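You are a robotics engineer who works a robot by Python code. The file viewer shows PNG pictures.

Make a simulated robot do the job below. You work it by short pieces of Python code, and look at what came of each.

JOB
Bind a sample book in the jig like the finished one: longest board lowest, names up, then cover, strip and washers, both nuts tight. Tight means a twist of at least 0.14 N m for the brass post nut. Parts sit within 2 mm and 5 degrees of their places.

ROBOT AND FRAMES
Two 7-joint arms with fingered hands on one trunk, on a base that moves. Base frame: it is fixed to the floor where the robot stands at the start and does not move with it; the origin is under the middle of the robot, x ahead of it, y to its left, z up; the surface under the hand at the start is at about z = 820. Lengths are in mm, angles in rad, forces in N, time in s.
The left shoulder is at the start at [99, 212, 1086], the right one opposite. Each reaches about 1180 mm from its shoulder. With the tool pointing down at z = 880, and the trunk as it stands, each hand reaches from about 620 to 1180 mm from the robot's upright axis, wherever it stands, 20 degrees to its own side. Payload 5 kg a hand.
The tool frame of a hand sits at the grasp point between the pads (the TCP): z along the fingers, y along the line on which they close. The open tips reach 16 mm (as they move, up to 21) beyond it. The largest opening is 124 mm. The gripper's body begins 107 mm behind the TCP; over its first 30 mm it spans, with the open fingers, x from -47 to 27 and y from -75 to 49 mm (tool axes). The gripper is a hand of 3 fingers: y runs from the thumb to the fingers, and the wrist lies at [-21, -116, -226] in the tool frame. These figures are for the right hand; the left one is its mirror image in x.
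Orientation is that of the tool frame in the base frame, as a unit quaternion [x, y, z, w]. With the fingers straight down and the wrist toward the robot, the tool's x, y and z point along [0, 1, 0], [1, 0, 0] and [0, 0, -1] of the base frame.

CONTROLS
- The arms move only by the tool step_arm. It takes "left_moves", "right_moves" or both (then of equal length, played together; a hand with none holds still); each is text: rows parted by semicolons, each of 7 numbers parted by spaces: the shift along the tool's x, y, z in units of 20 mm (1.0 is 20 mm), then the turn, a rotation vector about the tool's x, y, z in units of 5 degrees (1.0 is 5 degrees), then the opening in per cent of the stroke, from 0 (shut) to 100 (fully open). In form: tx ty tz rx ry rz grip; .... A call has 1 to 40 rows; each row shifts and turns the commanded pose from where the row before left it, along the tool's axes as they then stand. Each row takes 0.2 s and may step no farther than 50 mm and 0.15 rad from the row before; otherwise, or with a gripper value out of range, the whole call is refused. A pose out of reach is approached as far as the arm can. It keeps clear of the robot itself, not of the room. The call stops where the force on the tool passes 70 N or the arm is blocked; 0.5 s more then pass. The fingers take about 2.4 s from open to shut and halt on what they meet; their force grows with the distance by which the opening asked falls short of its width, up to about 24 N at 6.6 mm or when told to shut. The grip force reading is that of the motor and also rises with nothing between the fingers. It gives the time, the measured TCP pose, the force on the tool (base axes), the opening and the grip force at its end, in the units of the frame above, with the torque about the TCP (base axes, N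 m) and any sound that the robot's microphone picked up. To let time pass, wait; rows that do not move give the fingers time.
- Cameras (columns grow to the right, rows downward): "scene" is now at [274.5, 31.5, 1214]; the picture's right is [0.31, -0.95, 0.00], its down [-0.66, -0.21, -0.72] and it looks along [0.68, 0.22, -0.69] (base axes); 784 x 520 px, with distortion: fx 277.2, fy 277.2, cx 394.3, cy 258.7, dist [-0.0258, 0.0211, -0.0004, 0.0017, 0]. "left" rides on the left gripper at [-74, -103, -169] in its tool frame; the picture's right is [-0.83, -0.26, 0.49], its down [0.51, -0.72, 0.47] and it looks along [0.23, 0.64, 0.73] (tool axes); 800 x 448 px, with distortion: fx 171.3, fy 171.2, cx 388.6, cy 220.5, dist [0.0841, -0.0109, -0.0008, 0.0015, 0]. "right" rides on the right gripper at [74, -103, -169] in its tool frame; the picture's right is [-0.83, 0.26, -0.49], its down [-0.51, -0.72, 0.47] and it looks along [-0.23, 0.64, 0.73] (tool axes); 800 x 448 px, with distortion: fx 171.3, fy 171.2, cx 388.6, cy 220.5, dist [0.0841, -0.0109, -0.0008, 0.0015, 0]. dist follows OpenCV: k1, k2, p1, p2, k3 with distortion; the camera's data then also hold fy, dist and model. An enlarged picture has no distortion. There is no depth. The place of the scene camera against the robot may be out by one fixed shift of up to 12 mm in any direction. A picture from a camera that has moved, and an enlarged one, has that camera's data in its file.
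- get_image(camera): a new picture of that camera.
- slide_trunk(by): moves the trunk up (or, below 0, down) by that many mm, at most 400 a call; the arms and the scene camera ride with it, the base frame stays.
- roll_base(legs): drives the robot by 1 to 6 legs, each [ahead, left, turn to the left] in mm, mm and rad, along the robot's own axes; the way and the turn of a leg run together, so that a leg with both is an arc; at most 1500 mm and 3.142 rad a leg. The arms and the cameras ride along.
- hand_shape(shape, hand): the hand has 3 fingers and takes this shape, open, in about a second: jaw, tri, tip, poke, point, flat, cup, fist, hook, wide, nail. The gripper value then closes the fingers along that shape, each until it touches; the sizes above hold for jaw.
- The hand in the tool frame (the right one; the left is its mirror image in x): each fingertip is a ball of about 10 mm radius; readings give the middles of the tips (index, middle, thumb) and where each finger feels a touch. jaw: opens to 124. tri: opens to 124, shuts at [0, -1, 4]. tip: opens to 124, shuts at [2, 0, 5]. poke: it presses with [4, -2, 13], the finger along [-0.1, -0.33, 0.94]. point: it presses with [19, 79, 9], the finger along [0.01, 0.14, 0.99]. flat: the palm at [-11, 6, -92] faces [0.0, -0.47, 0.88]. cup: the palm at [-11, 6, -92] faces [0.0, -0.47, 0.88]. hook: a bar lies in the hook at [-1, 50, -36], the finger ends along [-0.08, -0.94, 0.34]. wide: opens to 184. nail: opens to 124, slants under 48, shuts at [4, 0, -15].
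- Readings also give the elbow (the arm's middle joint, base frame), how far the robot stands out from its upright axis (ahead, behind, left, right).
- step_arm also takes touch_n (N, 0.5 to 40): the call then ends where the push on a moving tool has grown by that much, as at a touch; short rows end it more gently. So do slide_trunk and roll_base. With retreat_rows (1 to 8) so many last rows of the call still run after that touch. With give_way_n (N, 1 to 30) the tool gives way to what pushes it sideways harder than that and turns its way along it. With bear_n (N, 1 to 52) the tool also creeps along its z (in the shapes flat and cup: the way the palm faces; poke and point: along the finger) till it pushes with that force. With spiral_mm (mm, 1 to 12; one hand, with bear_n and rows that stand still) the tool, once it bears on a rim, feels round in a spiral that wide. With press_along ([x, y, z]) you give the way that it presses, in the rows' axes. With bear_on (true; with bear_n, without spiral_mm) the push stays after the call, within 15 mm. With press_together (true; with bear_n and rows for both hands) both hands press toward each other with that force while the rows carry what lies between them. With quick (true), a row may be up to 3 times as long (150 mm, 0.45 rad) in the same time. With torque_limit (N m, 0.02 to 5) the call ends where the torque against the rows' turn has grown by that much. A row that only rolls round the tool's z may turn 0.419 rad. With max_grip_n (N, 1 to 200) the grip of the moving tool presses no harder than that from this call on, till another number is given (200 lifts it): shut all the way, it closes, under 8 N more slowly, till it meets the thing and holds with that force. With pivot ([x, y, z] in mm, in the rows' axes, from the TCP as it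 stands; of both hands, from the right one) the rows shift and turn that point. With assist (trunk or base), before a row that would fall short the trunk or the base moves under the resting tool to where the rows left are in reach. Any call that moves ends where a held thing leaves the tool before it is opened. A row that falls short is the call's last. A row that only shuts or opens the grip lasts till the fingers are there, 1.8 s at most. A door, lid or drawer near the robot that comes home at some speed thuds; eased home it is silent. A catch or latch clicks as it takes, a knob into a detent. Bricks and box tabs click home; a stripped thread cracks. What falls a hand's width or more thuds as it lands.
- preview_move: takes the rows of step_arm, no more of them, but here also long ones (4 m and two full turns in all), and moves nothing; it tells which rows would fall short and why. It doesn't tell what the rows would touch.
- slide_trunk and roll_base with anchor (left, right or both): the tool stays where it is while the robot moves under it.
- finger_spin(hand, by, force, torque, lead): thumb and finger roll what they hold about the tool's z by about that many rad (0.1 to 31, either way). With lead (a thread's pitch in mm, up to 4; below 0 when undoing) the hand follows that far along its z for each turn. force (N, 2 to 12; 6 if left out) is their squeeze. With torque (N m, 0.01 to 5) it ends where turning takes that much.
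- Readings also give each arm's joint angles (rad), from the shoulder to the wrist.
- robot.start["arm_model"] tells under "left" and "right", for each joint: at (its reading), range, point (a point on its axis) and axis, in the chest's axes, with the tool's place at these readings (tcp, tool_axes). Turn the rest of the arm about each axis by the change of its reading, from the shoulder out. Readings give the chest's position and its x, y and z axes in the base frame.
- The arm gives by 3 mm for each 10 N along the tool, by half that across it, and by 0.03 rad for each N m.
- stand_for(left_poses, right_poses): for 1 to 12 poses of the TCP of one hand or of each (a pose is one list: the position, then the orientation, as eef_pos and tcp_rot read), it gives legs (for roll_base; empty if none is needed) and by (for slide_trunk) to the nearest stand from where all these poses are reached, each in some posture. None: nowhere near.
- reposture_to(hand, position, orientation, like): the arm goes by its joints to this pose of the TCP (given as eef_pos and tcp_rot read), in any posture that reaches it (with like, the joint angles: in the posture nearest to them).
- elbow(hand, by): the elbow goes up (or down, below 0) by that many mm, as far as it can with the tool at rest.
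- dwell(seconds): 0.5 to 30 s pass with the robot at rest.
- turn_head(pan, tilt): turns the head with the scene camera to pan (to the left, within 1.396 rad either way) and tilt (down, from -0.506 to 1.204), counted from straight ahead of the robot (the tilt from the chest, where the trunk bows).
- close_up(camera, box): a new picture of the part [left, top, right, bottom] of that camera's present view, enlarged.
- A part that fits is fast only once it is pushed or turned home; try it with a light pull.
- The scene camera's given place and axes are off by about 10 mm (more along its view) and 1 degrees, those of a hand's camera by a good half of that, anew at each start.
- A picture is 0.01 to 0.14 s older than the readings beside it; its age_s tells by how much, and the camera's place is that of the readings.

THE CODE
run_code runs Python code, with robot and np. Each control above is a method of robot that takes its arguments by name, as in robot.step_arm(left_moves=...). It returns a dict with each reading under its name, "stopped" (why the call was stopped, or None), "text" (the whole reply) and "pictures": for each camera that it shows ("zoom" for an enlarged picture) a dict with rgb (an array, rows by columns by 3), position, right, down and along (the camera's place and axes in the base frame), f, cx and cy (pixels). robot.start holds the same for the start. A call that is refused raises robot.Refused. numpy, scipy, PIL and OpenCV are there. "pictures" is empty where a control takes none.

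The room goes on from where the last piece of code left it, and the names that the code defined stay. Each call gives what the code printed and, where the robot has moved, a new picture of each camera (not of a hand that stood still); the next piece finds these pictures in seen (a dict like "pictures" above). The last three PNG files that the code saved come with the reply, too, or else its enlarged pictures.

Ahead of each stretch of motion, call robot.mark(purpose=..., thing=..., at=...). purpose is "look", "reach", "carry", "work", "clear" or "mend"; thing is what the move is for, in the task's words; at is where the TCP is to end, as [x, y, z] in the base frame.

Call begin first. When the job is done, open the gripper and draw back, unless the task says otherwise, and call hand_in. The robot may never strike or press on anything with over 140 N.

Request:
begin()

```text
The code runs in /workdir/runs/start0.
time: 0.0
left_eef_pos: [542.8, 628.4, 1051.0]
left_tcp_rot: [0.707, 0.707, 0.0, 0.0]
left_force: [1.6, -0.7, 1.0]
left_ft_torque: [0.0, 0.01, 0.0]
left_opening: 123.7
left_grasp_force: 0.0
left_shape: jaw
left_fingertips: [[-9.6, 70.2, 4.1], [15.6, 70.9, 5.2], [0.1, -71.6, 2.2]]
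left_joint angles: [0.548, 1.262, 0.833, 1.943, 1.384, -1.728, 0.138]
left_elbow: [112.1, 677.7, 963.4]
right_eef_pos: [847.1, 1.2, 1154.5]
right_tcp_rot: [0.707, 0.707, 0.0, 0.0]
right_force: [-0.5, 0.7, -0.1]
right_ft_torque: [-0.01, 0.0, -0.01]
right_opening: 123.6
right_grasp_force: 0.0
right_shape: jaw
right_fingertips: [[8.8, 71.2, 3.8], [-15.2, 71.9, 5.4], [-0.1, -72.3, 2.7]]
right_joint angles: [2.084, 0.19, -0.688, 1.497, 0.665, -2.011, 0.737]
right_elbow: [571.5, -276.4, 1057.9]
trunk travel left (down, up): [-275.0, 288.0]
robot x, y, heading: [-0.3, -1.2, -0.006]
stands out: [943.0, 297.0, 759.0, 369.0]
chest position: [83.1, -0.4, 1097.1]
chest axes: [[0.8074, 0.0, -0.59], [0.0, 1.0, 0.0], [0.59, 0.0, 0.8074]]
head pan, tilt: [0.314, 0.768]
at 0 s; pictures: scene, right, left
```

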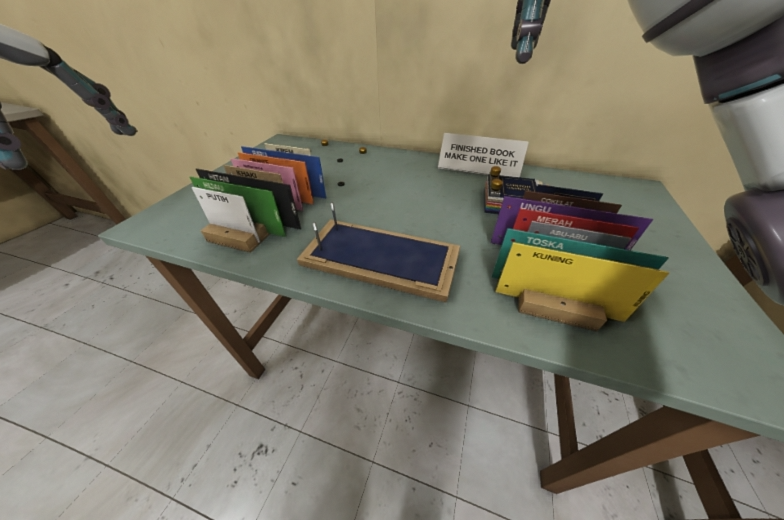

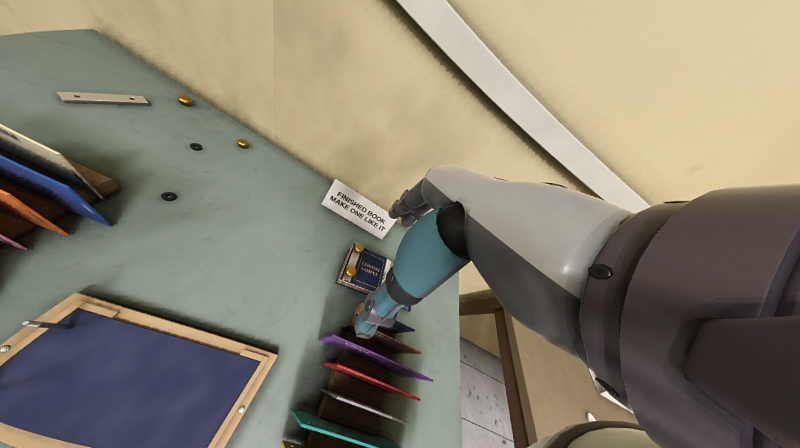

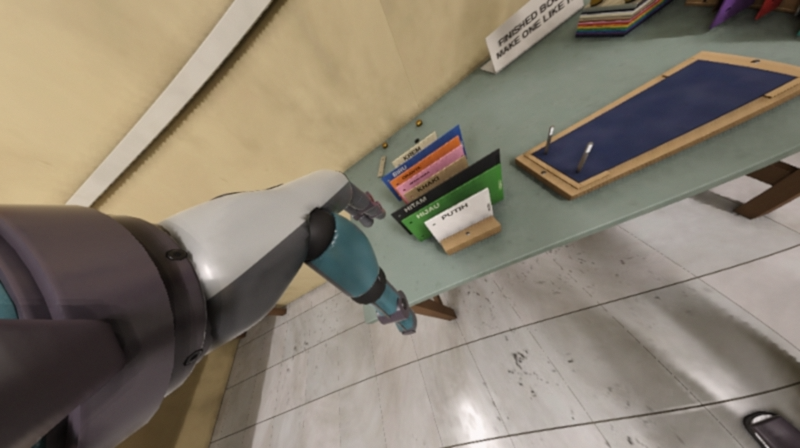

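```python
import numpy as np, cv2, json
from PIL import Image
print(robot.start.keys())
for k,v in robot.start['pictures'].items():
    print(k,{a:(b if a!='rgb' else b.shape) for a,b in v.items()})
print(robot.start['arm_model'])
Z={}
def cu(name,cam,box):
    r=robot.close_up(camera=cam,box=box)
    p=r['pictures']['zoom']; Z[name]=p
    Image.fromarray(p['rgb']).save(name+'.png')
    print(name,{a:(b if a!='rgb' else b.shape) for a,b in p.items()})
    return p
cu('z1','scene',[170,120,350,260])
cu('z2','scene',[470,150,690,330])
cu('z3','scene',[280,190,480,310])
```

```text
dict_keys(['stopped', 'text', 'time', 'left_eef_pos', 'left_tcp_rot', 'left_force', 'left_ft_torque', 'left_opening', 'left_grasp_force', 'left_shape', 'left_fingertips', 'left_joint angles', 'left_elbow', 'right_eef_pos', 'right_tcp_rot', 'right_force', 'right_ft_torque', 'right_opening', 'right_grasp_force', 'right_shape', 'right_fingertips', 'right_joint angles', 'right_elbow', 'trunk travel left (down, up)', 'robot x, y, heading', 'stands out', 'chest position', 'chest axes', 'head pan, tilt', 'pictures', 'arm_model'])
scene {'position': array([ 274.5,   31.5, 1214. ]), 'right': array([ 0.3093, -0.951 ,  0.    ]), 'down': array([-0.6602, -0.2147, -0.7197]), 'along': array([ 0.6844,  0.2226, -0.6943]), 'f': 277.2, 'cx': 394.3, 'cy': 258.7, 'fy': 277.2, 'dist': array([-0.0258,  0.0211, -0.0004,  0.0017,  0.    ]), 'model': 'radial', 'age_s': 0.097, 'rgb': (520, 784, 3)}
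right {'position': array([ 743.1,   76.6, 1323.3]), 'right': array([ 0.2635, -0.8298,  0.4919]), 'down': array([-0.7212, -0.5081, -0.4708]), 'along': array([ 0.6407, -0.2307, -0.7324]), 'f': 171.3, 'cx': 388.6, 'cy': 220.5, 'fy': 171.2, 'dist': array([ 0.0841, -0.0109, -0.0008,  0.0015,  0.    ]), 'model': 'radial', 'age_s': 0.087, 'rgb': (448, 800, 3)}
left {'position': array([ 437.8,  555.8, 1220.9]), 'right': array([-0.2605, -0.8309, -0.4917]), 'down': array([-0.7224,  0.5056, -0.4717]), 'along': array([ 0.6405,  0.2323, -0.7319]), 'f': 171.3, 'cx': 388.6, 'cy': 220.5, 'fy': 171.2, 'dist': array([ 0.0841, -0.0109, -0.0008,  0.0015,  0.    ]), 'model': 'radial', 'age_s': 0.091, 'rgb': (448, 800, 3)}
{'left': {'at': [0.54873, 1.26187, 0.83305, 1.94185, 1.3844, -1.727, 0.13788], 'range': [[-1.15192, 2.96706], [-0.40143, 2.56563], [-2.56563, 2.56563], [0.03491, 2.51327], [-2.86234, 2.86234], [-2.00713, 2.00713], [-3.00197, 3.00197]], 'point': [[20.0, 127.9, 0.0], [20.0, 211.7, 0.0], [42.7, 348.5, -37.2], [103.3, 675.6, -89.9], [130.3, 691.2, 52.5], [170.7, 650.4, 347.3], [223.3, 650.4, 331.4]], 'axis': [[0.0, -1.0, 0.0], [0.8532, 0.0, 0.5216], [-0.1586, -0.9527, 0.2594], [0.9656, -0.2045, -0.1607], [-0.1346, 0.1358, -0.9816], [-0.0398, -0.9905, -0.1316], [-0.9571, -0.0001, 0.2897]], 'slides': [False, False, False, False, False, False, False], 'tcp': [397.2, 629.1, 233.5], 'tool_axes': [[0.0, 1.0, 0.0001], [0.8074, 0.0, 0.59], [0.59, 0.0001, -0.8074]]}, 'right': {'at': [2.0848, 0.18954, -0.68714, 1.49749, 0.66584, -2.0101, 0.73583], 'range': [[-1.15192, 2.96706], [-0.40143, 2.56563], [-2.56563, 2.56563], [0.03491, 2.51327], [-2.86234, 2.86234], [-2.00713, 2.00713], [-3.00197, 3.00197]], 'point': [[20.0, -128.0, 0.0], [20.0, -211.7, 0.0], [142.7, -238.8, 69.3], [419.2, -279.5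, 257.3], [420.5, -202.0, 380.8], [356.7, -19.6, 610.6], [409.3, -19.6, 594.7]], 'axis': [[0.0, -1.0, 0.0], [0.4916, 0.0, -0.8708], [0.8552, -0.1884, 0.4828], [-0.4386, -0.7593, 0.4808], [-0.2126, 0.6075, 0.7654], [0.1944, -0.7413, 0.6424], [0.9571, 0.0, -0.2897]], 'slides': [False, False, False, False, False, False, False], 'tcp': [583.2, 1.7, 496.8], 'tool_axes': [[0.0, 1.0, 0.0], [0.8074, 0.0, 0.59], [0.59, 0.0, -0.8074]]}}
z1 {'position': array([ 274.5,   31.5, 1214. ]), 'right': array([ 0.3093, -0.951 ,  0.    ]), 'down': array([-0.6602, -0.2147, -0.7197]), 'along': array([ 0.6844,  0.2226, -0.6943]), 'f': 1021.1, 'cx': 891.9, 'cy': 515.3, 'age_s': 0.097, 'rgb': (521, 784, 3)}
z2 {'position': array([ 274.5,   31.5, 1214. ]), 'right': array([ 0.3093, -0.951 ,  0.    ]), 'down': array([-0.6602, -0.2147, -0.7197]), 'along': array([ 0.6844,  0.2226, -0.6943]), 'f': 797.4, 'cx': -140.9, 'cy': 314.1, 'age_s': 0.097, 'rgb': (521, 784, 3)}
z3 {'position': array([ 274.5,   31.5, 1214. ]), 'right': array([ 0.3093, -0.951 ,  0.    ]), 'down': array([-0.6602, -0.2147, -0.7197]), 'along': array([ 0.6844,  0.2226, -0.6943]), 'f': 1081.5, 'cx': 449.0, 'cy': 294.2, 'age_s': 0.097, 'rgb': (521, 784, 3)}
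at 0 s; pictures: z1.png, z2.png, z3.png
```

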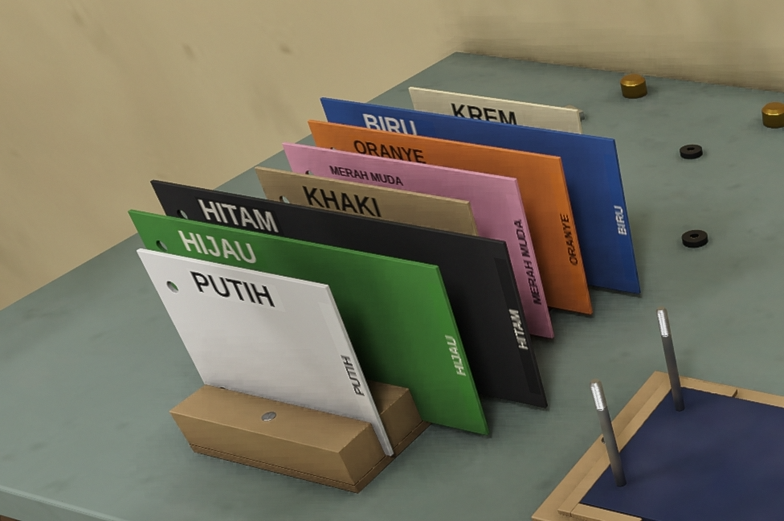

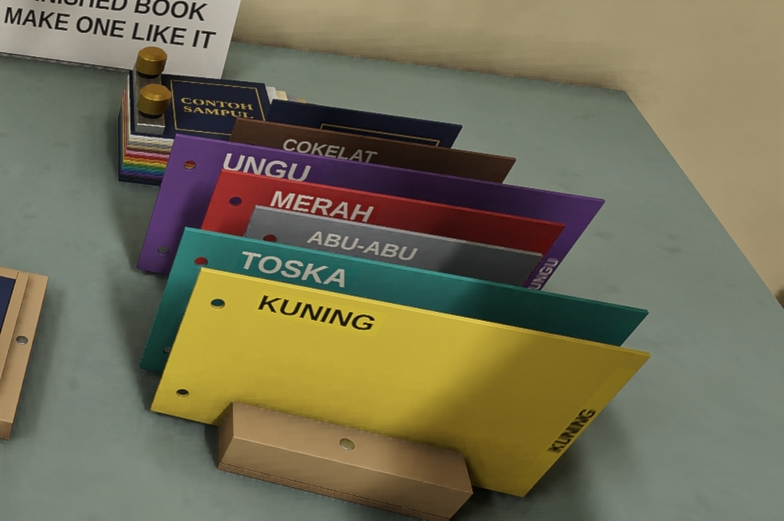

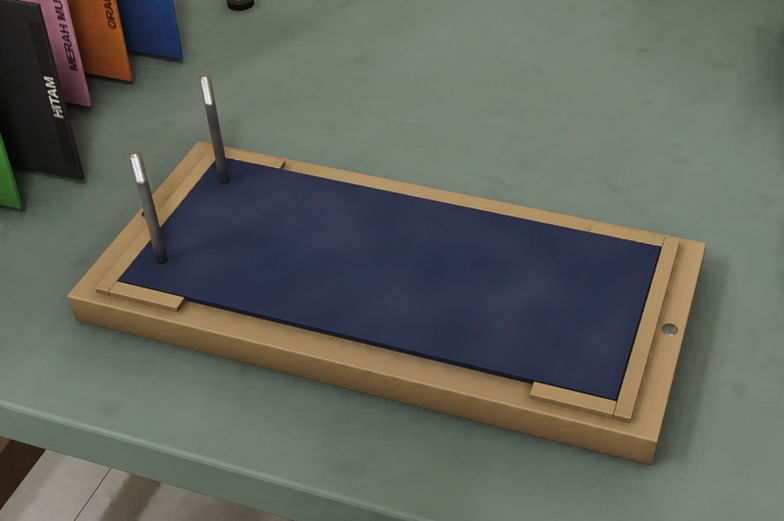

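```python
cu('z4','scene',[470,150,600,235])
cu('z5','right',[320,230,420,310])
cu('z6','right',[40,70,270,215])
```

```text
z4 {'position': array([ 274.5,   31.5, 1214. ]), 'right': array([ 0.3093, -0.951 ,  0.    ]), 'down': array([-0.6602, -0.2147, -0.7197]), 'along': array([ 0.6844,  0.2226, -0.6943]), 'f': 1661.5, 'cx': -454.0, 'cy': 658.6, 'age_s': 0.097, 'rgb': (521, 784, 3)}
z5 {'position': array([ 743.1,   76.6, 1323.3]), 'right': array([ 0.2635, -0.8298,  0.4919]), 'down': array([-0.7212, -0.5081, -0.4708]), 'along': array([ 0.6407, -0.2307, -0.7324]), 'f': 979.6, 'cx': 504.4, 'cy': -53.9, 'age_s': 0.087, 'rgb': (448, 800, 3)}
z6 {'position': array([ 743.1,   76.6, 1323.3]), 'right': array([ 0.2635, -0.8298,  0.4919]), 'down': array([-0.7212, -0.5081, -0.4708]), 'along': array([ 0.6407, -0.2307, -0.7324]), 'f': 567.5, 'cx': 1085.5, 'cy': 462.5, 'age_s': 0.087, 'rgb': (448, 800, 3)}
at 0 s; pictures: z4.png, z5.png, z6.png
```

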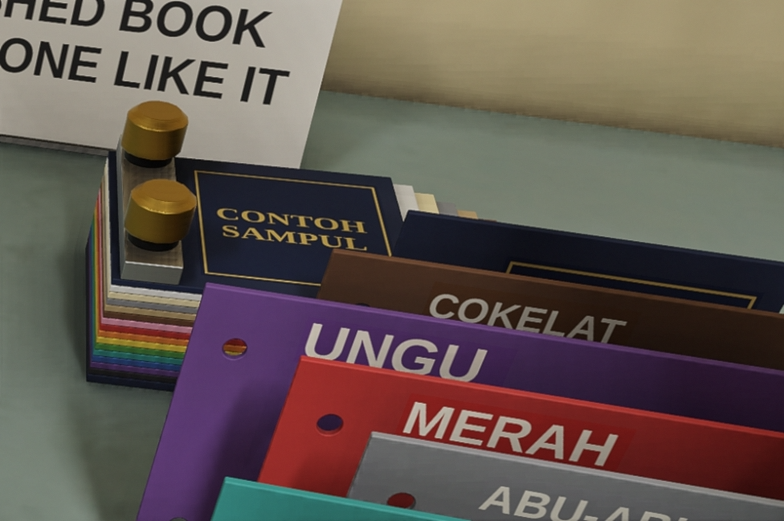

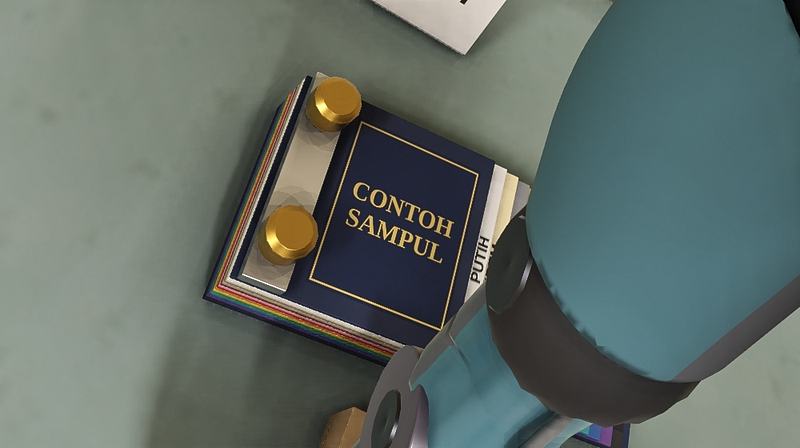

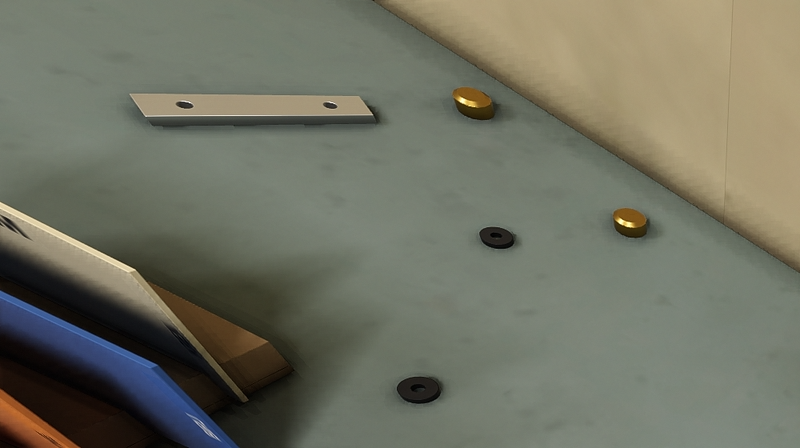

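```python
cu('z7','right',[270,290,460,448])
cu('z8','left',[370,110,520,260])
cu('z9','left',[560,0,700,60])
```

```text
z7 {'position': array([ 743.1,   76.6, 1323.3]), 'right': array([ 0.2635, -0.8298,  0.4919]), 'down': array([-0.7212, -0.5081, -0.4708]), 'along': array([ 0.6407, -0.2307, -0.7324]), 'f': 545.5, 'cx': 470.5, 'cy': -212.7, 'age_s': 0.087, 'rgb': (448, 800, 3)}
z8 {'position': array([ 437.8,  555.8, 1220.9]), 'right': array([-0.2605, -0.8309, -0.4917]), 'down': array([-0.7224,  0.5056, -0.4717]), 'along': array([ 0.6405,  0.2323, -0.7319]), 'f': 524.3, 'cx': 236.4, 'cy': 327.6, 'age_s': 0.091, 'rgb': (448, 800, 3)}
z9 {'position': array([ 437.8,  555.8, 1220.9]), 'right': array([-0.2605, -0.8309, -0.4917]), 'down': array([-0.7224,  0.5056, -0.4717]), 'along': array([ 0.6405,  0.2323, -0.7319]), 'f': 1176.6, 'cx': -1037.3, 'cy': 1366.4, 'age_s': 0.091, 'rgb': (448, 800, 3)}
at 0 s; pictures: z7.png, z8.png, z9.png
```

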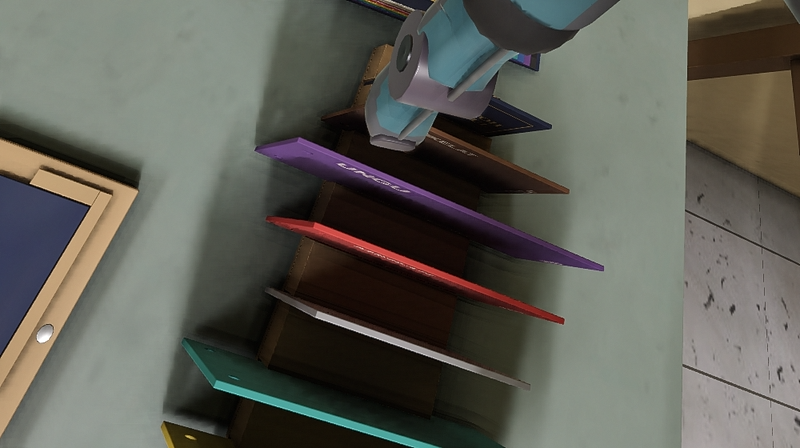

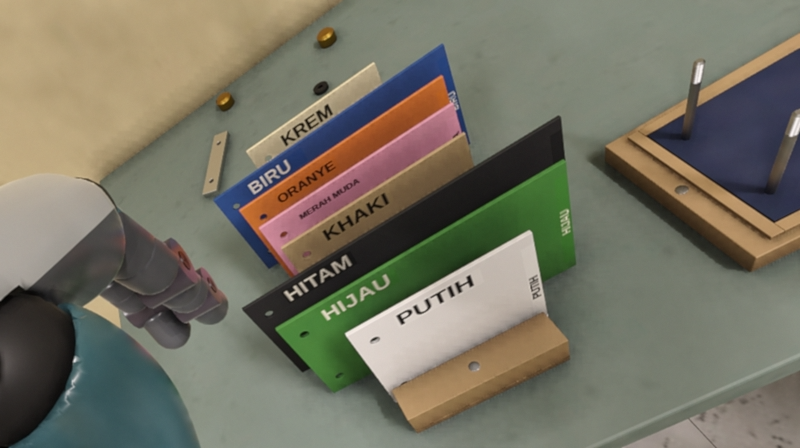

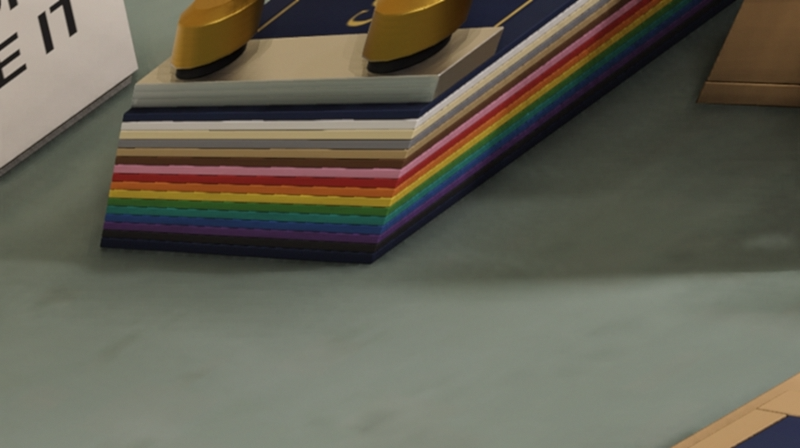

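```python
def ray(p,u,v):
    if 'dist' in p and p.get('dist') is not None:
        K=np.array([[p['f'],0,p['cx']],[0,p.get('fy',p['f']),p['cy']],[0,0,1.]])
        q=cv2.undistortPointsIter(np.array([[[u,v]]],float),K,np.array(p['dist'],float),None,None,(3,100,1e-9))[0,0]
    else:
        q=np.array([(u-p['cx'])/p['f'],(v-p['cy'])/p['f']])
    d=q[0]*np.array(p['right'])+q[1]*np.array(p['down'])+np.array(p['along'])
    return np.array(p['position'],float),d/np.linalg.norm(d)
def onz(p,u,v,z):
    o,d=ray(p,u,v); return o+d*(z-o[2])/d[2]
def tri(*obs):
    A=np.zeros((3,3));b=np.zeros(3);R=[]
    for p,u,v in obs:
        o,d=ray(p,u,v);M=np.eye(3)-np.outer(d,d);A+=M;b+=M@o;R.append((o,M))
    X=np.linalg.solve(A,b)
    return X.round(1),[round(float(np.linalg.norm(M@(X-o))),1) for o,M in R]
np.set_printoptions(suppress=True,precision=3,linewidth=160)
S=robot.start['pictures']
print('post near top',tri((Z['z3'],136,154),(Z['z8'],795,112)))
print('post far top',tri((Z['z3'],206,77),(Z['z8'],699,61)))
print('post near bot',tri((Z['z3'],162,261),(Z['z8'],772,190)))
print('post far bot',tri((Z['z3'],224,181),(Z['z8'],687,137)))
print('jig screw R',tri((Z['z3'],670,329),(Z['z7'],44,333)))
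print('jig corner far R',tri((Z['z3'],705,243),(Z['z7'],138,189)))
L={'putih':((138,250),(328,285),(346,334),(530,231)),'hijau':((128,210),(438,265),(276,327),(565,159)),'hitam':((151,181),(504,241),(243,307),(560,116)),
'khaki':((256,168),(469,202),(282,248),(464,132)),'pink':((283,144),(516,178),(259,228),(454,104)),'oranye':((308,121),(560,156),(239,208),(442,75)),'biru':((320,98),(614,138),(214,199),(443,44)),'krem':((409,87),(579,109),(247,152),(375,63))}
for k,(a,b,c,d) in L.items():
    A=tri((Z['z1'],*a),(Z['z8'],*c));B=tri((Z['z1'],*b),(Z['z8'],*d))
    print(k,A,B,np.linalg.norm(A[0]-B[0]).round(1))
print('putih hole',tri((Z['z1'],172,286),(Z['z8'],375,340)))
print('hijau br',tri((Z['z1'],488,436),(Z['z8'],576,265)))
Rr={'ungu':((176,134),(605,199),(300,138),(604,267)),'merah':((222,169),(566,223),(313,223),(564,320)),'abu':((256,206),(544,254),(317,315),(530,386))}
for k,(a,b,c,d) in Rr.items():
    A=tri((Z['z2'],*a),(Z['z7'],*c));B=tri((Z['z2'],*b),(Z['z7'],*d))
    print(k,A,B,np.linalg.norm(A[0]-B[0]).round(1))
print('toska',tri((Z['z2'],185,228),(Z['z7'],215,385)))
print('cokelat R',tri((Z['z2'],516,158),(Z['z7'],569,190)))
print('cover R',tri((Z['z2'],462,125),(Z['z7'],552,126)))
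print('nut1',tri((Z['z1'],633,80),(Z['z6'],472,96),(Z['z8'],224,98)))
print('nut2',tri((Z['z1'],774,108),(Z['z6'],629,216),(Z['z8'],326,34)))
print('w1',tri((Z['z1'],691,150),(Z['z6'],496,236),(Z['z8'],320,87)))
print('w2',tri((Z['z1'],695,236),(Z['z6'],418,388)))
print('strip',onz(Z['z6'],184,104,826),onz(Z['z6'],330,105,826))
print('table',[onz(S['scene'],u,v,820).round() for u,v in [(100,236),(277,134),(662,181),(784,425)]])
```

```text
post near top (array([629.6, 302.8, 905.3]), [3.8, 3.8])
post far top (array([697.9, 301. , 906.5]), [3.2, 3.2])
post near bot (array([627.2, 300.8, 839.1]), [4.2, 4.2])
post far bot (array([696.7, 300.2, 839.8]), [3.8, 3.8])
jig screw R (array([655.5,  45.8, 837.3]), [3.1, 3.1])
jig corner far R (array([725.3,  38.7, 836.4]), [2.9, 2.9])
putih (array([629.8, 579. , 932.8]), [5.0, 5.0]) (array([630.4, 455.2, 932.5]), [3.5, 3.5]) 123.8
hijau (array([662.6, 619.3, 934.5]), [5.5, 5.5]) (array([663.4, 411.7, 933.5]), [3.1, 3.1]) 207.6
hitam (array([695.5, 636.4, 934.6]), [5.4, 5.4]) (array([696.3, 392.8, 933.5]), [2.9, 2.9]) 243.6
khaki (array([729.1, 590.4, 933.6]), [4.3, 4.3]) (array([730.8, 439.1, 933.3]), [3.5, 3.5]) 151.3
pink (array([762.8, 599.7, 933.6]), [4.6, 4.6]) (array([763. , 428.7, 933.7]), [2.2, 2.2]) 171.0
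oranye (array([795.8, 607.5, 935.2]), [5.3, 5.3]) (array([797.4, 418.9, 934.5]), [2.8, 2.8]) 188.6
biru (array([827.5, 624.7, 935.6]), [4.5, 4.5]) (array([830.7, 399.7, 934.3]), [2.4, 2.4]) 225.0
krem (array([862. , 578.8, 934.7]), [3.3, 3.3]) (array([864.5, 445.3, 934. ]), [2.2, 2.2]) 133.5
putih hole (array([627.7, 565.5, 913.5]), [4.6, 4.6])
hijau br (array([657. , 410.7, 821.9]), [4.3, 4.3])
ungu (array([774.1, -22.5, 935.8]), [1.9, 1.9]) (array([ 769.5, -259.6,  938.1]), [4.2, 4.2]) 237.2
merah (array([739.6, -49.7, 935.9]), [3.2, 3.2]) (array([ 736.3, -231. ,  938.2]), [4.3, 4.3]) 181.3
abu (array([704.8, -68.8, 936.4]), [2.6, 2.6]) (array([ 703.1, -212.6,  937.3]), [4.4, 4.4]) 143.8
toska (array([671.5, -30.4, 935.8]), [2.5, 2.5])
cokelat R (array([ 803.8, -222.3,  937.7]), [3.9, 3.9])
cover R (array([ 837.4, -199. ,  938. ]), [3.4, 3.4])
nut1 (array([1158.6,  581.1,  833.6]), [5.5, 2.8, 3.4])
nut2 (array([1133.5,  423.1,  834.7]), [4.1, 1.8, 2.7])
w1 (array([1051.7,  469.5,  824.5]), [4.8, 1.1, 4.1])
w2 (array([914.9, 402.5, 819. ]), [1.6, 1.6])
strip [1020.171  652.42   826.   ] [1082.438  621.047  826.   ]
table [array([527., 811., 820.]), array([1186.,  809.,  820.]), array([1209., -476.,  820.]), array([ 530., -387.,  820.])]
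at 0 s; pictures: none, as the robot has not moved
```

```python
cu('h1','scene',[0,10,200,180])
cu('h2','right',[330,130,530,360])
cu('h3','scene',[290,190,380,260])
```

```text
h1 {'position': array([ 274.5,   31.5, 1214. ]), 'right': array([ 0.309, -0.951,  0.   ]), 'down': array([-0.66 , -0.215, -0.72 ]), 'along': array([ 0.684,  0.223, -0.694]), 'f': 838.1, 'cx': 1210.7, 'cy': 751.1, 'age_s': 0.097, 'rgb': (521, 784, 3)}
h2 {'position': array([ 743.1,   76.6, 1323.3]), 'right': array([ 0.264, -0.83 ,  0.492]), 'down': array([-0.721, -0.508, -0.471]), 'along': array([ 0.641, -0.231, -0.732]), 'f': 347.0, 'cx': 322.6, 'cy': 178.4, 'age_s': 0.087, 'rgb': (448, 800, 3)}
h3 {'position': array([ 274.5,   31.5, 1214. ]), 'right': array([ 0.309, -0.951,  0.   ]), 'down': array([-0.66 , -0.215, -0.72 ]), 'along': array([ 0.684,  0.223, -0.694]), 'f': 2049.4, 'cx': 832.7, 'cy': 510.7, 'age_s': 0.097, 'rgb': (521, 784, 3)}
at 0 s; pictures: h1.png, h2.png, h3.png
```

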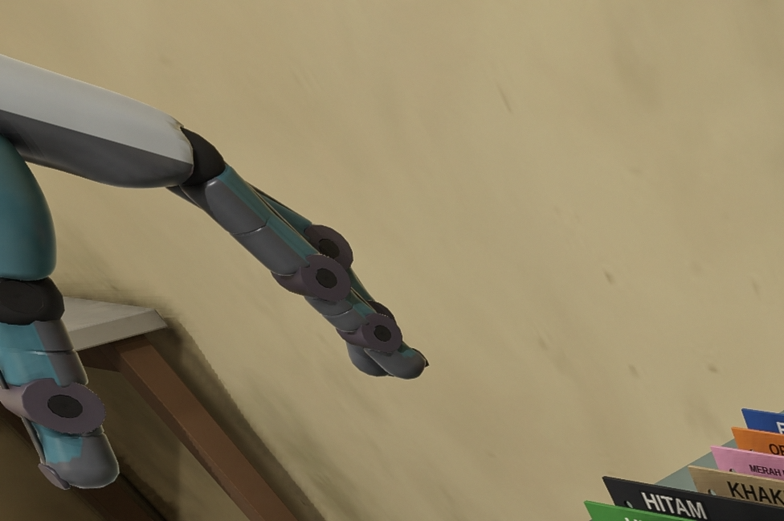

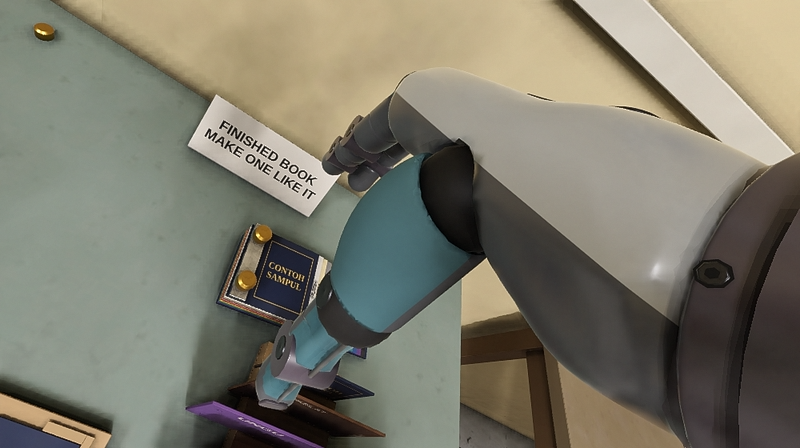

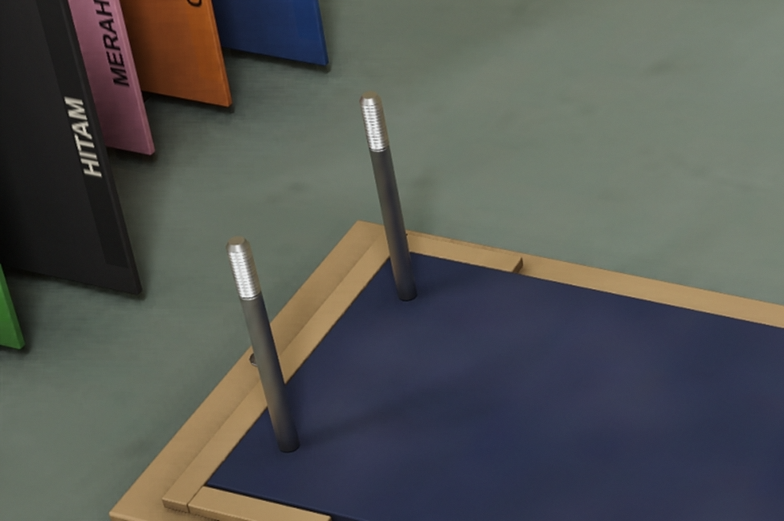

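```python
from scipy.spatial.transform import Rotation as Rot, Slerp
AM=robot.start['arm_model']
def rotm(a,t):
    K=np.array([[0,-a[2],a[1]],[a[2],0,-a[0]],[-a[1],a[0],0]]);return np.eye(3)+np.sin(t)*K+(1-np.cos(t))*K@K
for h in AM:
    m=AM[h]; m['A']=np.array(m['axis'])/np.linalg.norm(m['axis'],axis=1)[:,None]; m['P']=np.array(m['point']); m['lim']=np.array(m['range'])
    m['R0']=Rot.from_matrix(np.array(m['tool_axes']).T).as_matrix()
def fk(h,q):
    m=AM[h];R=np.eye(3);t=np.zeros(3);Ps=[];As=[]
    for i in range(7):
        Ps.append(R@m['P'][i]+t);As.append(R@m['A'][i])
        Ri=rotm(m['A'][i],q[i]-m['at'][i]); t=t+R@(m['P'][i]-Ri@m['P'][i]); R=R@Ri
    return R@np.array(m['tcp'])+t,R@m['R0'],np.array(Ps),np.array(As)
def ik(h,p,R,q0,it=60):
    m=AM[h];q=np.array(q0,float);lo,hi=m['lim'].T;mid=(lo+hi)/2;hw=(hi-lo)/2
    for k in range(it):
        x,Rx,Ps,As=fk(h,q)
        e=np.r_[(p-x)/400,Rot.from_matrix(R@Rx.T).as_rotvec()]
        J=np.r_[np.cross(As,x-Ps).T/400,As.T]
        Ji=J.T@np.linalg.inv(J@J.T+1e-4*np.eye(6))
        u=(q-mid)/hw; g=-(u**5)*0.3
        dq=Ji@e+(np.eye(7)-Ji@J)@g*(k<it-8)
        dq*=min(1,0.3/max(1e-9,np.abs(dq).max())); q=np.clip(q+dq,lo,hi)
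    x,Rx,Ps,As=fk(h,q)
    err=np.linalg.norm(p-x)+400*np.linalg.norm(Rot.from_matrix(R@Rx.T).as_rotvec())
    return q,err,np.minimum(q-lo,hi-q),Ps
C0=np.array(robot.start['chest position']);CR0=np.array(robot.start['chest axes']).T
def Rz(a): return rotm([0,0,1],a)
def Ry(a): return rotm([0,1,0],a)
def Rx(a): return rotm([1,0,0],a)
RD=np.array([[0,1,0],[1,0,0],[0,0,-1.]]).T
def Rrack(phi): return Rx(phi)@RD
def Rjig(phi): return Ry(np.pi/2)@Rrack(phi)
print(Rrack(.5).T,Rjig(.5).T)
def ikw(h,p,R,q0,st,it=60):
    B=Rz(st[2]);c=B@C0+np.array([st[0],st[1],st[3]]);CR=B@CR0
    q,err,mg,Ps=ik(h,CR.T@(np.array(p)-c),CR.T@R,q0,it)
    return q,err,mg,Ps@CR.T+c
q0=robot.start['right_joint angles']
for st in [(0,0,0,0),(50,150,0,0),(100,200,0,100),(100,200,0,200),(150,250,0,200),(100,100,0,200)]:
  for ph in [0,25,45]:
    f=np.radians(ph);out=[]
    for p,R in [((637,-140,925),Rrack(f)),((839,-140,925),Rrack(f)),((630,515,1000),Rrack(f)),((863,515,925),Rrack(f)),((707,190,910),Rjig(f)),((707,260,890),Rjig(f))]:
        q,err,mg,Ps=ikw('right',p,R,q0,st)
        out.append('%s%.2f(j%d) ez%d'%('X' if err>3 else '',mg.min(),mg.argmin()+1,Ps[3][2]))
    print(st,ph,out)
```

```text
[[ 0.     0.878  0.479]
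 [ 1.     0.     0.   ]
 [ 0.     0.479 -0.878]] [[ 0.479  0.878  0.   ]
 [ 0.     0.    -1.   ]
 [-0.878  0.479 -0.   ]]
(0, 0, 0, 0) 0 ['0.18(j4) ez1087', '0.57(j6) ez1056', 'X0.00(j2) ez1205', 'X0.00(j2) ez1108', 'X0.00(j6) ez1057', 'X0.00(j6) ez1035']
(0, 0, 0, 0) 25 ['0.17(j4) ez984', '0.71(j4) ez962', '0.10(j2) ez1133', 'X0.00(j2) ez1081', '0.14(j6) ez1008', '0.14(j6) ez1001']
(0, 0, 0, 0) 45 ['0.19(j4) ez876', '0.72(j4) ez868', '0.20(j2) ez1017', '0.13(j2) ez1018', '0.41(j6) ez956', '0.44(j6) ez947']
(50, 150, 0, 0) 0 ['0.09(j4) ez1051', '0.59(j4) ez1036', '0.23(j2) ez1239', '0.19(j2) ez1112', 'X0.00(j6) ez1080', 'X0.00(j6) ez1055']
(50, 150, 0, 0) 25 ['0.16(j4) ez1039', '0.65(j4) ez962', '0.40(j2) ez1137', '0.38(j2) ez1029', '0.19(j6) ez1009', '0.22(j6) ez989']
(50, 150, 0, 0) 45 ['0.23(j4) ez889', '0.71(j4) ez879', '0.46(j2) ez978', '0.45(j2) ez929', '0.40(j6) ez957', '0.45(j6) ez938']
(100, 200, 0, 100) 0 ['0.01(j4) ez1152', '0.48(j4) ez1075', '0.28(j2) ez1295', '0.33(j2) ez1151', '0.10(j6) ez1123', '0.12(j6) ez1098']
(100, 200, 0, 100) 25 ['0.13(j4) ez1017', '0.58(j4) ez1009', '0.40(j6) ez1153', '0.50(j2) ez1029', '0.28(j6) ez1062', '0.32(j6) ez1038']
(100, 200, 0, 100) 45 ['0.25(j4) ez926', '0.68(j4) ez926', '0.29(j4) ez934', '0.54(j2) ez918', '0.47(j6) ez1013', '0.52(j6) ez989']
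(100, 200, 0, 200) 0 ['0.06(j4) ez1224', '0.52(j4) ez1114', '0.27(j2) ez1306', '0.32(j2) ez1156', '0.15(j6) ez1165', '0.15(j6) ez1141']
(100, 200, 0, 200) 25 ['0.20(j4) ez1075', '0.63(j4) ez1050', '0.36(j6) ez1106', '0.48(j2) ez1043', '0.32(j6) ez1114', '0.35(j6) ez1090']
(100, 200, 0, 200) 45 ['0.34(j4) ez986', '0.75(j4) ez977', '0.34(j4) ez906', '0.53(j2) ez959', '0.50(j6) ez1067', '0.54(j6) ez1042']
(150, 250, 0, 200) 0 ['0.02(j4) ez1132', '0.44(j4) ez1137', '0.30(j6) ez1328', '0.45(j2) ez1166', '0.20(j6) ez1170', '0.22(j6) ez1144']
(150, 250, 0, 200) 25 ['0.19(j4) ez1049', '0.58(j4) ez1070', '0.25(j4) ez1109', '0.59(j2) ez1015', '0.36(j6) ez1119', '0.39(j6) ez1092']
(150, 250, 0, 200) 45 ['0.34(j4) ez988', '0.71(j4) ez983', '0.17(j4) ez874', '0.61(j2) ez924', '0.52(j6) ez1075', '0.57(j6) ez1046']
(100, 100, 0, 200) 0 ['X0.00(j4) ez1135', '0.47(j4) ez1109', '0.08(j2) ez1284', '0.09(j2) ez1163', '0.14(j6) ez1148', '0.13(j6) ez1127']
(100, 100, 0, 200) 25 ['0.08(j4) ez1078', '0.54(j4) ez1033', '0.28(j2) ez1114', '0.29(j2) ez1079', '0.35(j6) ez1094', '0.37(j6) ez1076']
(100, 100, 0, 200) 45 ['0.20(j4) ez983', '0.63(j4) ez963', '0.34(j2) ez936', '0.37(j2) ez997', '0.55(j6) ez1046', '0.58(j6) ez1026']
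at 0 s; pictures: none, as the robot has not moved
```

```python
import itertools,time
t0=time.time();res=[]
f=np.radians(18)
poses=[((637,-140,925),Rrack(f)),((637,-140,1050),Rrack(f)),((630,515,1050),Rrack(f)),((863,515,925),Rrack(f)),((707,190,920),Rjig(f)),((707,260,890),Rjig(f))]
for st in itertools.product([50,120,180],[150,220,300],[-.3,0,.3],[100,200]):
    ms=[];ez=[]
    for p,R in poses:
        q,err,mg,Ps=ikw('right',p,R,q0,st,30)
        ms.append(mg.min()-(err>3));ez.append(Ps[3][2])
    res.append((min(ms),st,np.round(ms,2),np.round(ez)))
res.sort(key=lambda r:-r[0])
for r in res[:14]:print(r)
print(time.time()-t0)
def P7(p,R): return list(map(float,p))+list(map(float,Rot.from_matrix(R).as_quat()))
r=robot.stand_for(right_poses=[P7(*a) for a in poses]);print(r)
```

```text
(np.float64(0.20484678128411504), (120, 300, 0, 200), array([0.27, 0.2 , 0.23, 0.57, 0.22, 0.26]), array([1044., 1079., 1210., 1013., 1144., 1112.]))
(np.float64(0.18826162537135804), (180, 300, -0.3, 100), array([0.19, 0.2 , 0.29, 0.33, 0.19, 0.23]), array([1017., 1094., 1264., 1039., 1097., 1063.]))
(np.float64(0.1825752038145798), (180, 300, -0.3, 200), array([0.25, 0.18, 0.28, 0.33, 0.23, 0.26]), array([1078., 1131., 1229., 1035., 1143., 1110.]))
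(np.float64(0.1791715188376295), (50, 300, 0.3, 200), array([0.36, 0.3 , 0.18, 0.58, 0.18, 0.23]), array([1005., 1051., 1174., 1006., 1149., 1120.]))
(np.float64(0.17396079465990866), (120, 300, 0, 100), array([0.21, 0.22, 0.24, 0.5 , 0.17, 0.22]), array([ 970., 1024., 1243., 1003., 1094., 1062.]))
(np.float64(0.17246736114294348), (50, 220, 0, 200), array([0.27, 0.21, 0.34, 0.43, 0.17, 0.19]), array([1091., 1132., 1184., 1052., 1138., 1110.]))
(np.float64(0.16124025110340945), (50, 220, 0.3, 100), array([0.16, 0.17, 0.31, 0.49, 0.17, 0.22]), array([ 943., 1002., 1215.,  988., 1079., 1051.]))
(np.float64(0.15891243375742503), (120, 300, -0.3, 200), array([0.35, 0.29, 0.33, 0.3 , 0.16, 0.19]), array([1052., 1110., 1205., 1054., 1150., 1120.]))
(np.float64(0.15544341934391692), (50, 220, 0.3, 200), array([0.22, 0.16, 0.25, 0.58, 0.22, 0.26]), array([1013., 1055., 1180., 1013., 1132., 1103.]))
(np.float64(0.14635977407805617), (120, 220, -0.3, 200), array([0.24, 0.18, 0.16, 0.15, 0.18, 0.2 ]), array([1032., 1099., 1211., 1079., 1135., 1107.]))
(np.float64(0.145810422750076), (120, 220, -0.3, 100), array([0.19, 0.19, 0.16, 0.15, 0.15, 0.18]), array([ 983., 1064., 1244., 1067., 1089., 1060.]))
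(np.float64(0.14539070738327742), (50, 300, 0, 200), array([0.39, 0.33, 0.34, 0.57, 0.15, 0.18]), array([1076., 1107., 1175., 1028., 1154., 1124.]))
(np.float64(0.13670235033132538), (50, 150, 0, 100), array([0.14, 0.14, 0.35, 0.31, 0.16, 0.18]), array([1030., 1107., 1212., 1049., 1078., 1052.]))
(np.float64(0.13450124479336312), (50, 220, 0, 100), array([0.22, 0.23, 0.39, 0.44, 0.13, 0.17]), array([1022., 1091., 1210., 1024., 1090., 1062.]))
11.233495712280273
{'stopped': None, 'text': 'legs: [[150.0, 225.0, 0.0]]\nby: 0.0', 'legs': [[150.0, 225.0, 0.0]], 'by': 0.0, 'pictures': {}}
at 0 s; pictures: scene
```

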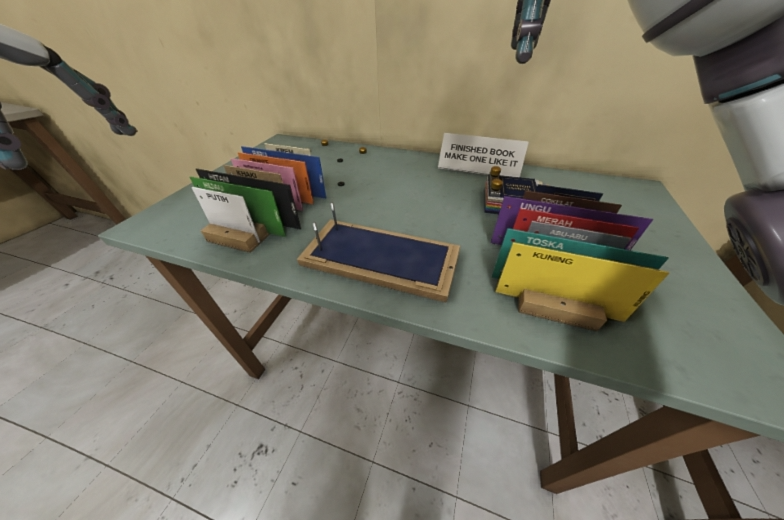

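```python
print([onz(S['left'],u,v,0).round() for u,v in [(240,340),(200,447),(276,313),(452,315)]])
print([onz(S['scene'],u,v,0).round() for u,v in [(72,216),(258,376),(130,218),(552,490)]])
print([onz(S['scene'],u,v,820).round() for u,v in [(42,116),(0,120),(30,103)]])
print([onz(S['right'],u,v,820).round() for u,v in [(95,29),(275,143),(0,37)]])
def cuq(name,cam,box):
    p=robot.close_up(camera=cam,box=[float(b) for b in box])['pictures']['zoom']; Z[name]=p; return p
for n,c,b in [('s0_left1','scene',[180,160,310,247]),('s0_left2','scene',[220,130,350,217]),('s0_jigR','scene',[380,220,510,307]),('s0_r1','scene',[480,190,610,277]),('s0_r2','scene',[560,190,690,277]),
              ('r0_posts','right',[0,280,133,355]),('r0_strip','right',[45,70,205,160]),('r0_jigR','right',[190,330,323,420]),('l0_posts','left',[500,110,633,190])]:
    cuq(n,c,b)
for n in ['r0_posts','r0_strip','l0_posts']: Image.fromarray(Z[n]['rgb']).save(n+'.png')
```

```text
[array([1164., 2905.,    0.]), array([ 512., 3038.,    0.]), array([1228., 2415.,    0.]), array([607., 772.,   0.])]
[array([1159., 2865.,    0.]), array([576., 763.,   0.]), array([1274., 2448.,    0.]), array([ 562., -435.,    0.])]
[array([1025., 1840.,  820.]), array([ 929., 1886.,  820.]), array([1123., 2077.,  820.])]
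[array([1215.,  823.,  820.]), array([1213.,  386.,  820.]), array([1056.,  825.,  820.])]
at 0 s; pictures: r0_posts.png, r0_strip.png, l0_posts.png
```

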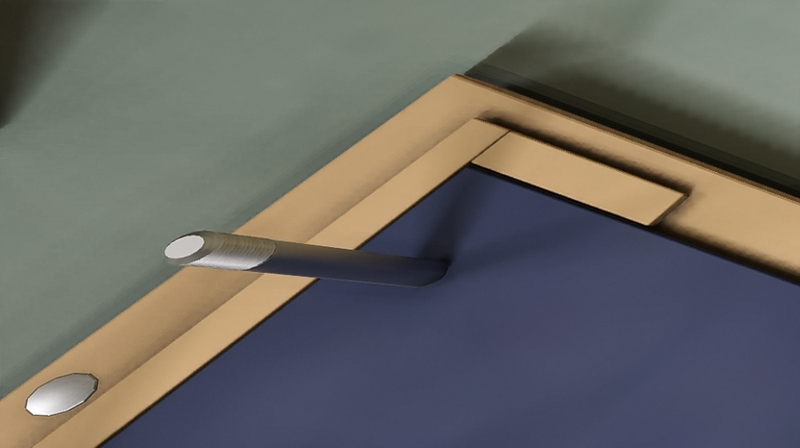

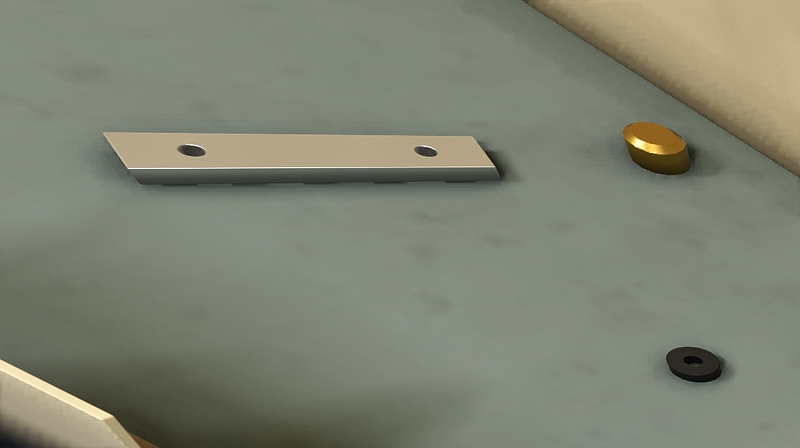

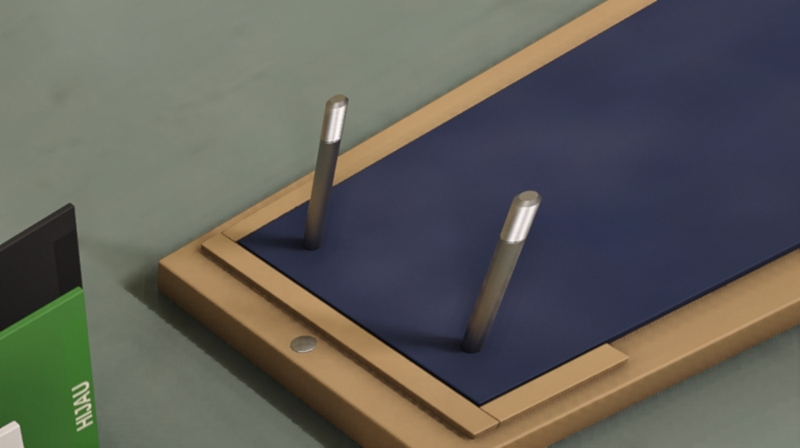

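```python
def show(r):
    print(r['text'])
robot.mark(purpose='reach',thing='longest board (HITAM)',at=[696,515,925])
r=robot.slide_trunk(by=150); show(r)
```

```text
time: 2.4
left_eef_pos: [542.6, 629.4, 1199.4]
left_tcp_rot: [0.707, 0.707, -0.001, 0.0]
left_force: [0.2, -0.2, 0.2]
left_ft_torque: [0.03, 0.01, 0.0]
left_opening: 123.7
left_grasp_force: 0.1
left_shape: jaw
left_fingertips: [[-9.6, 70.2, 4.1], [15.6, 70.9, 5.2], [0.1, -71.6, 2.2]]
left_joint angles: [0.593, 1.265, 0.648, 1.895, 1.349, -1.735, 0.136]
left_elbow: [116.8, 676.2, 1112.3]
right_eef_pos: [848.6, 2.1, 1303.1]
right_tcp_rot: [0.707, 0.707, -0.001, -0.003]
right_force: [0.7, 0.0, -0.8]
right_ft_torque: [-0.05, 0.05, 0.0]
right_opening: 123.9
right_grasp_force: 0.1
right_shape: jaw
right_fingertips: [[8.8, 71.2, 3.8], [-15.2, 71.9, 5.4], [-0.1, -72.3, 2.7]]
right_joint angles: [1.916, 0.115, -0.592, 1.408, 0.538, -2.007, 0.625]
right_elbow: [552.3, -246.2, 1193.2]
trunk travel left (down, up): [-425.0, 138.0]
robot x, y, heading: [-0.2, -1.2, -0.006]
stands out: [944.0, 261.0, 759.0, 333.0]
chest position: [58.4, -0.2, 1241.2]
chest axes: [[0.8842, -0.0001, -0.4671], [0.0001, 1.0, -0.0002], [0.4671, 0.0001, 0.8842]]
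head pan, tilt: [0.314, 0.768]
at 2 s; pictures: scene, right, left
```

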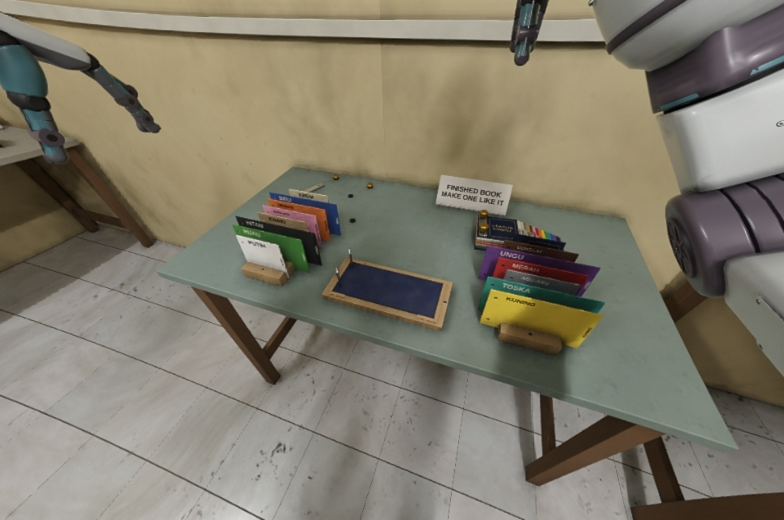

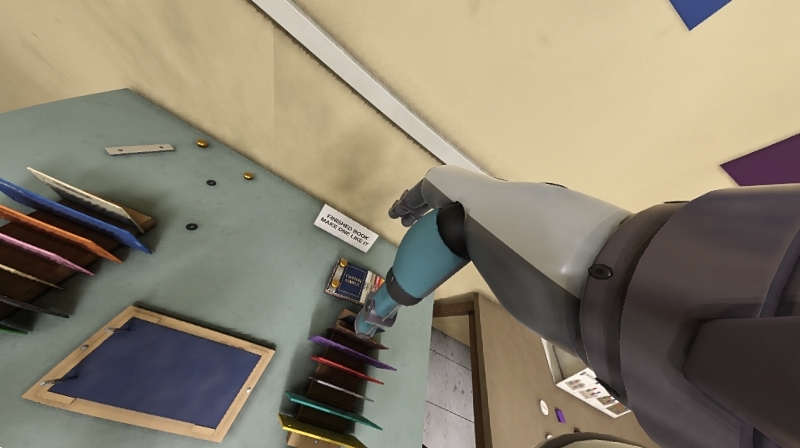

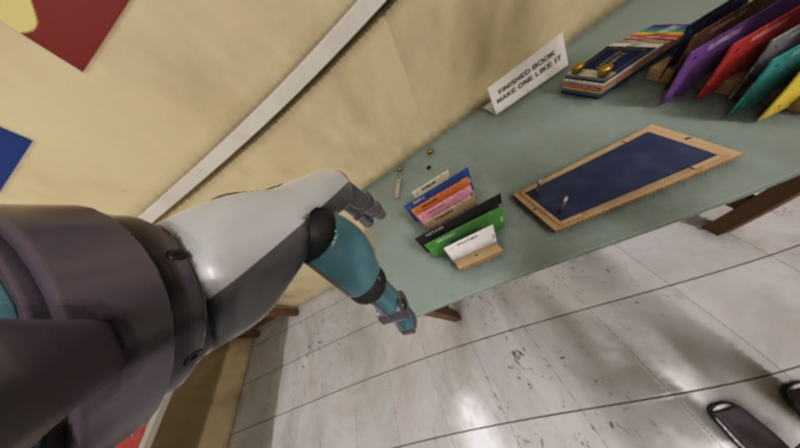

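```python
LAST=r
S1=dict(seen)
cu('b1','scene',[460,185,590,272])
for n,c,b in [('s1_posts','scene',[290,225,420,312]),('s1_left1','scene',[220,200,350,287]),('s1_left2','scene',[260,155,390,242]),('r1_posts','right',[20,300,180,420]),('r1_strip','right',[95,125,265,240]),('l1_posts','left',[500,160,633,235]),('l1_small','left',[360,135,493,210])]: cuq(n,c,b)
C0=np.array(r['chest position']);CR0=np.array(r['chest axes']).T
q0=r['right_joint angles']
res=[]
for st in itertools.product([80,140,200],[220,280,340],[-.25,0,.25],[0]):
    ms=[];ez=[]
    for p,R in poses:
        q,err,mg,Ps=ikw('right',p,R,q0,st,30)
        ms.append(mg.min()-(err>3));ez.append(Ps[3][2])
    res.append((round(min(ms),2),st,np.round(ms,2),np.round(ez)))
res.sort(key=lambda r:-r[0])
for x in res[:12]:print(x)
```

```text
b1 {'position': array([ 236.2,   31.7, 1369.5]), 'right': array([ 0.309, -0.951, -0.   ]), 'down': array([-0.661, -0.215, -0.719]), 'along': array([ 0.684,  0.222, -0.695]), 'f': 1649.5, 'cx': -388.4, 'cy': 440.3, 'age_s': 0.096, 'rgb': (521, 784, 3)}
(np.float64(0.18), (140, 280, 0, 0), array([0.2 , 0.18, 0.27, 0.5 , 0.2 , 0.24]), array([ 979., 1046., 1235.,  987., 1112., 1080.]))
(np.float64(0.17), (80, 280, 0.25, 0), array([0.26, 0.24, 0.24, 0.49, 0.17, 0.21]), array([ 957., 1020., 1196.,  966., 1113., 1084.]))
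(np.float64(0.17), (140, 220, -0.25, 0), array([0.2 , 0.17, 0.22, 0.21, 0.18, 0.2 ]), array([ 985., 1076., 1235., 1054., 1110., 1081.]))
(np.float64(0.17), (200, 340, -0.25, 0), array([0.28, 0.25, 0.17, 0.46, 0.19, 0.24]), array([1002., 1080., 1258.,  999., 1128., 1094.]))
(np.float64(0.16), (80, 220, 0, 0), array([0.22, 0.2 , 0.35, 0.43, 0.16, 0.19]), array([1000., 1087., 1198., 1020., 1110., 1082.]))
(np.float64(0.16), (140, 280, -0.25, 0), array([0.28, 0.26, 0.34, 0.32, 0.16, 0.19]), array([ 995., 1083., 1230., 1031., 1123., 1092.]))
(np.float64(0.16), (140, 340, 0, 0), array([0.31, 0.28, 0.16, 0.5 , 0.17, 0.22]), array([ 978., 1040., 1228.,  973., 1126., 1094.]))
(np.float64(0.15), (200, 280, -0.25, 0), array([0.17, 0.15, 0.29, 0.35, 0.22, 0.26]), array([1001., 1093., 1264., 1017., 1113., 1080.]))
(np.float64(0.14), (80, 220, 0.25, 0), array([0.16, 0.14, 0.27, 0.5 , 0.2 , 0.24]), array([ 960., 1026., 1197.,  976., 1100., 1072.]))
(np.float64(0.14), (80, 280, 0, 0), array([0.31, 0.29, 0.35, 0.53, 0.14, 0.17]), array([ 994., 1067., 1193.,  999., 1123., 1093.]))
(np.float64(0.14), (140, 280, 0.25, 0), array([0.17, 0.14, 0.15, 0.41, 0.21, 0.27]), array([ 952., 1013., 1244.,  960., 1099., 1069.]))
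(np.float64(0.13), (80, 340, 0.25, 0), array([0.37, 0.35, 0.14, 0.49, 0.13, 0.19]), array([ 959., 1019., 1188.,  960., 1126., 1097.]))
at 2 s; pictures: b1.png
```

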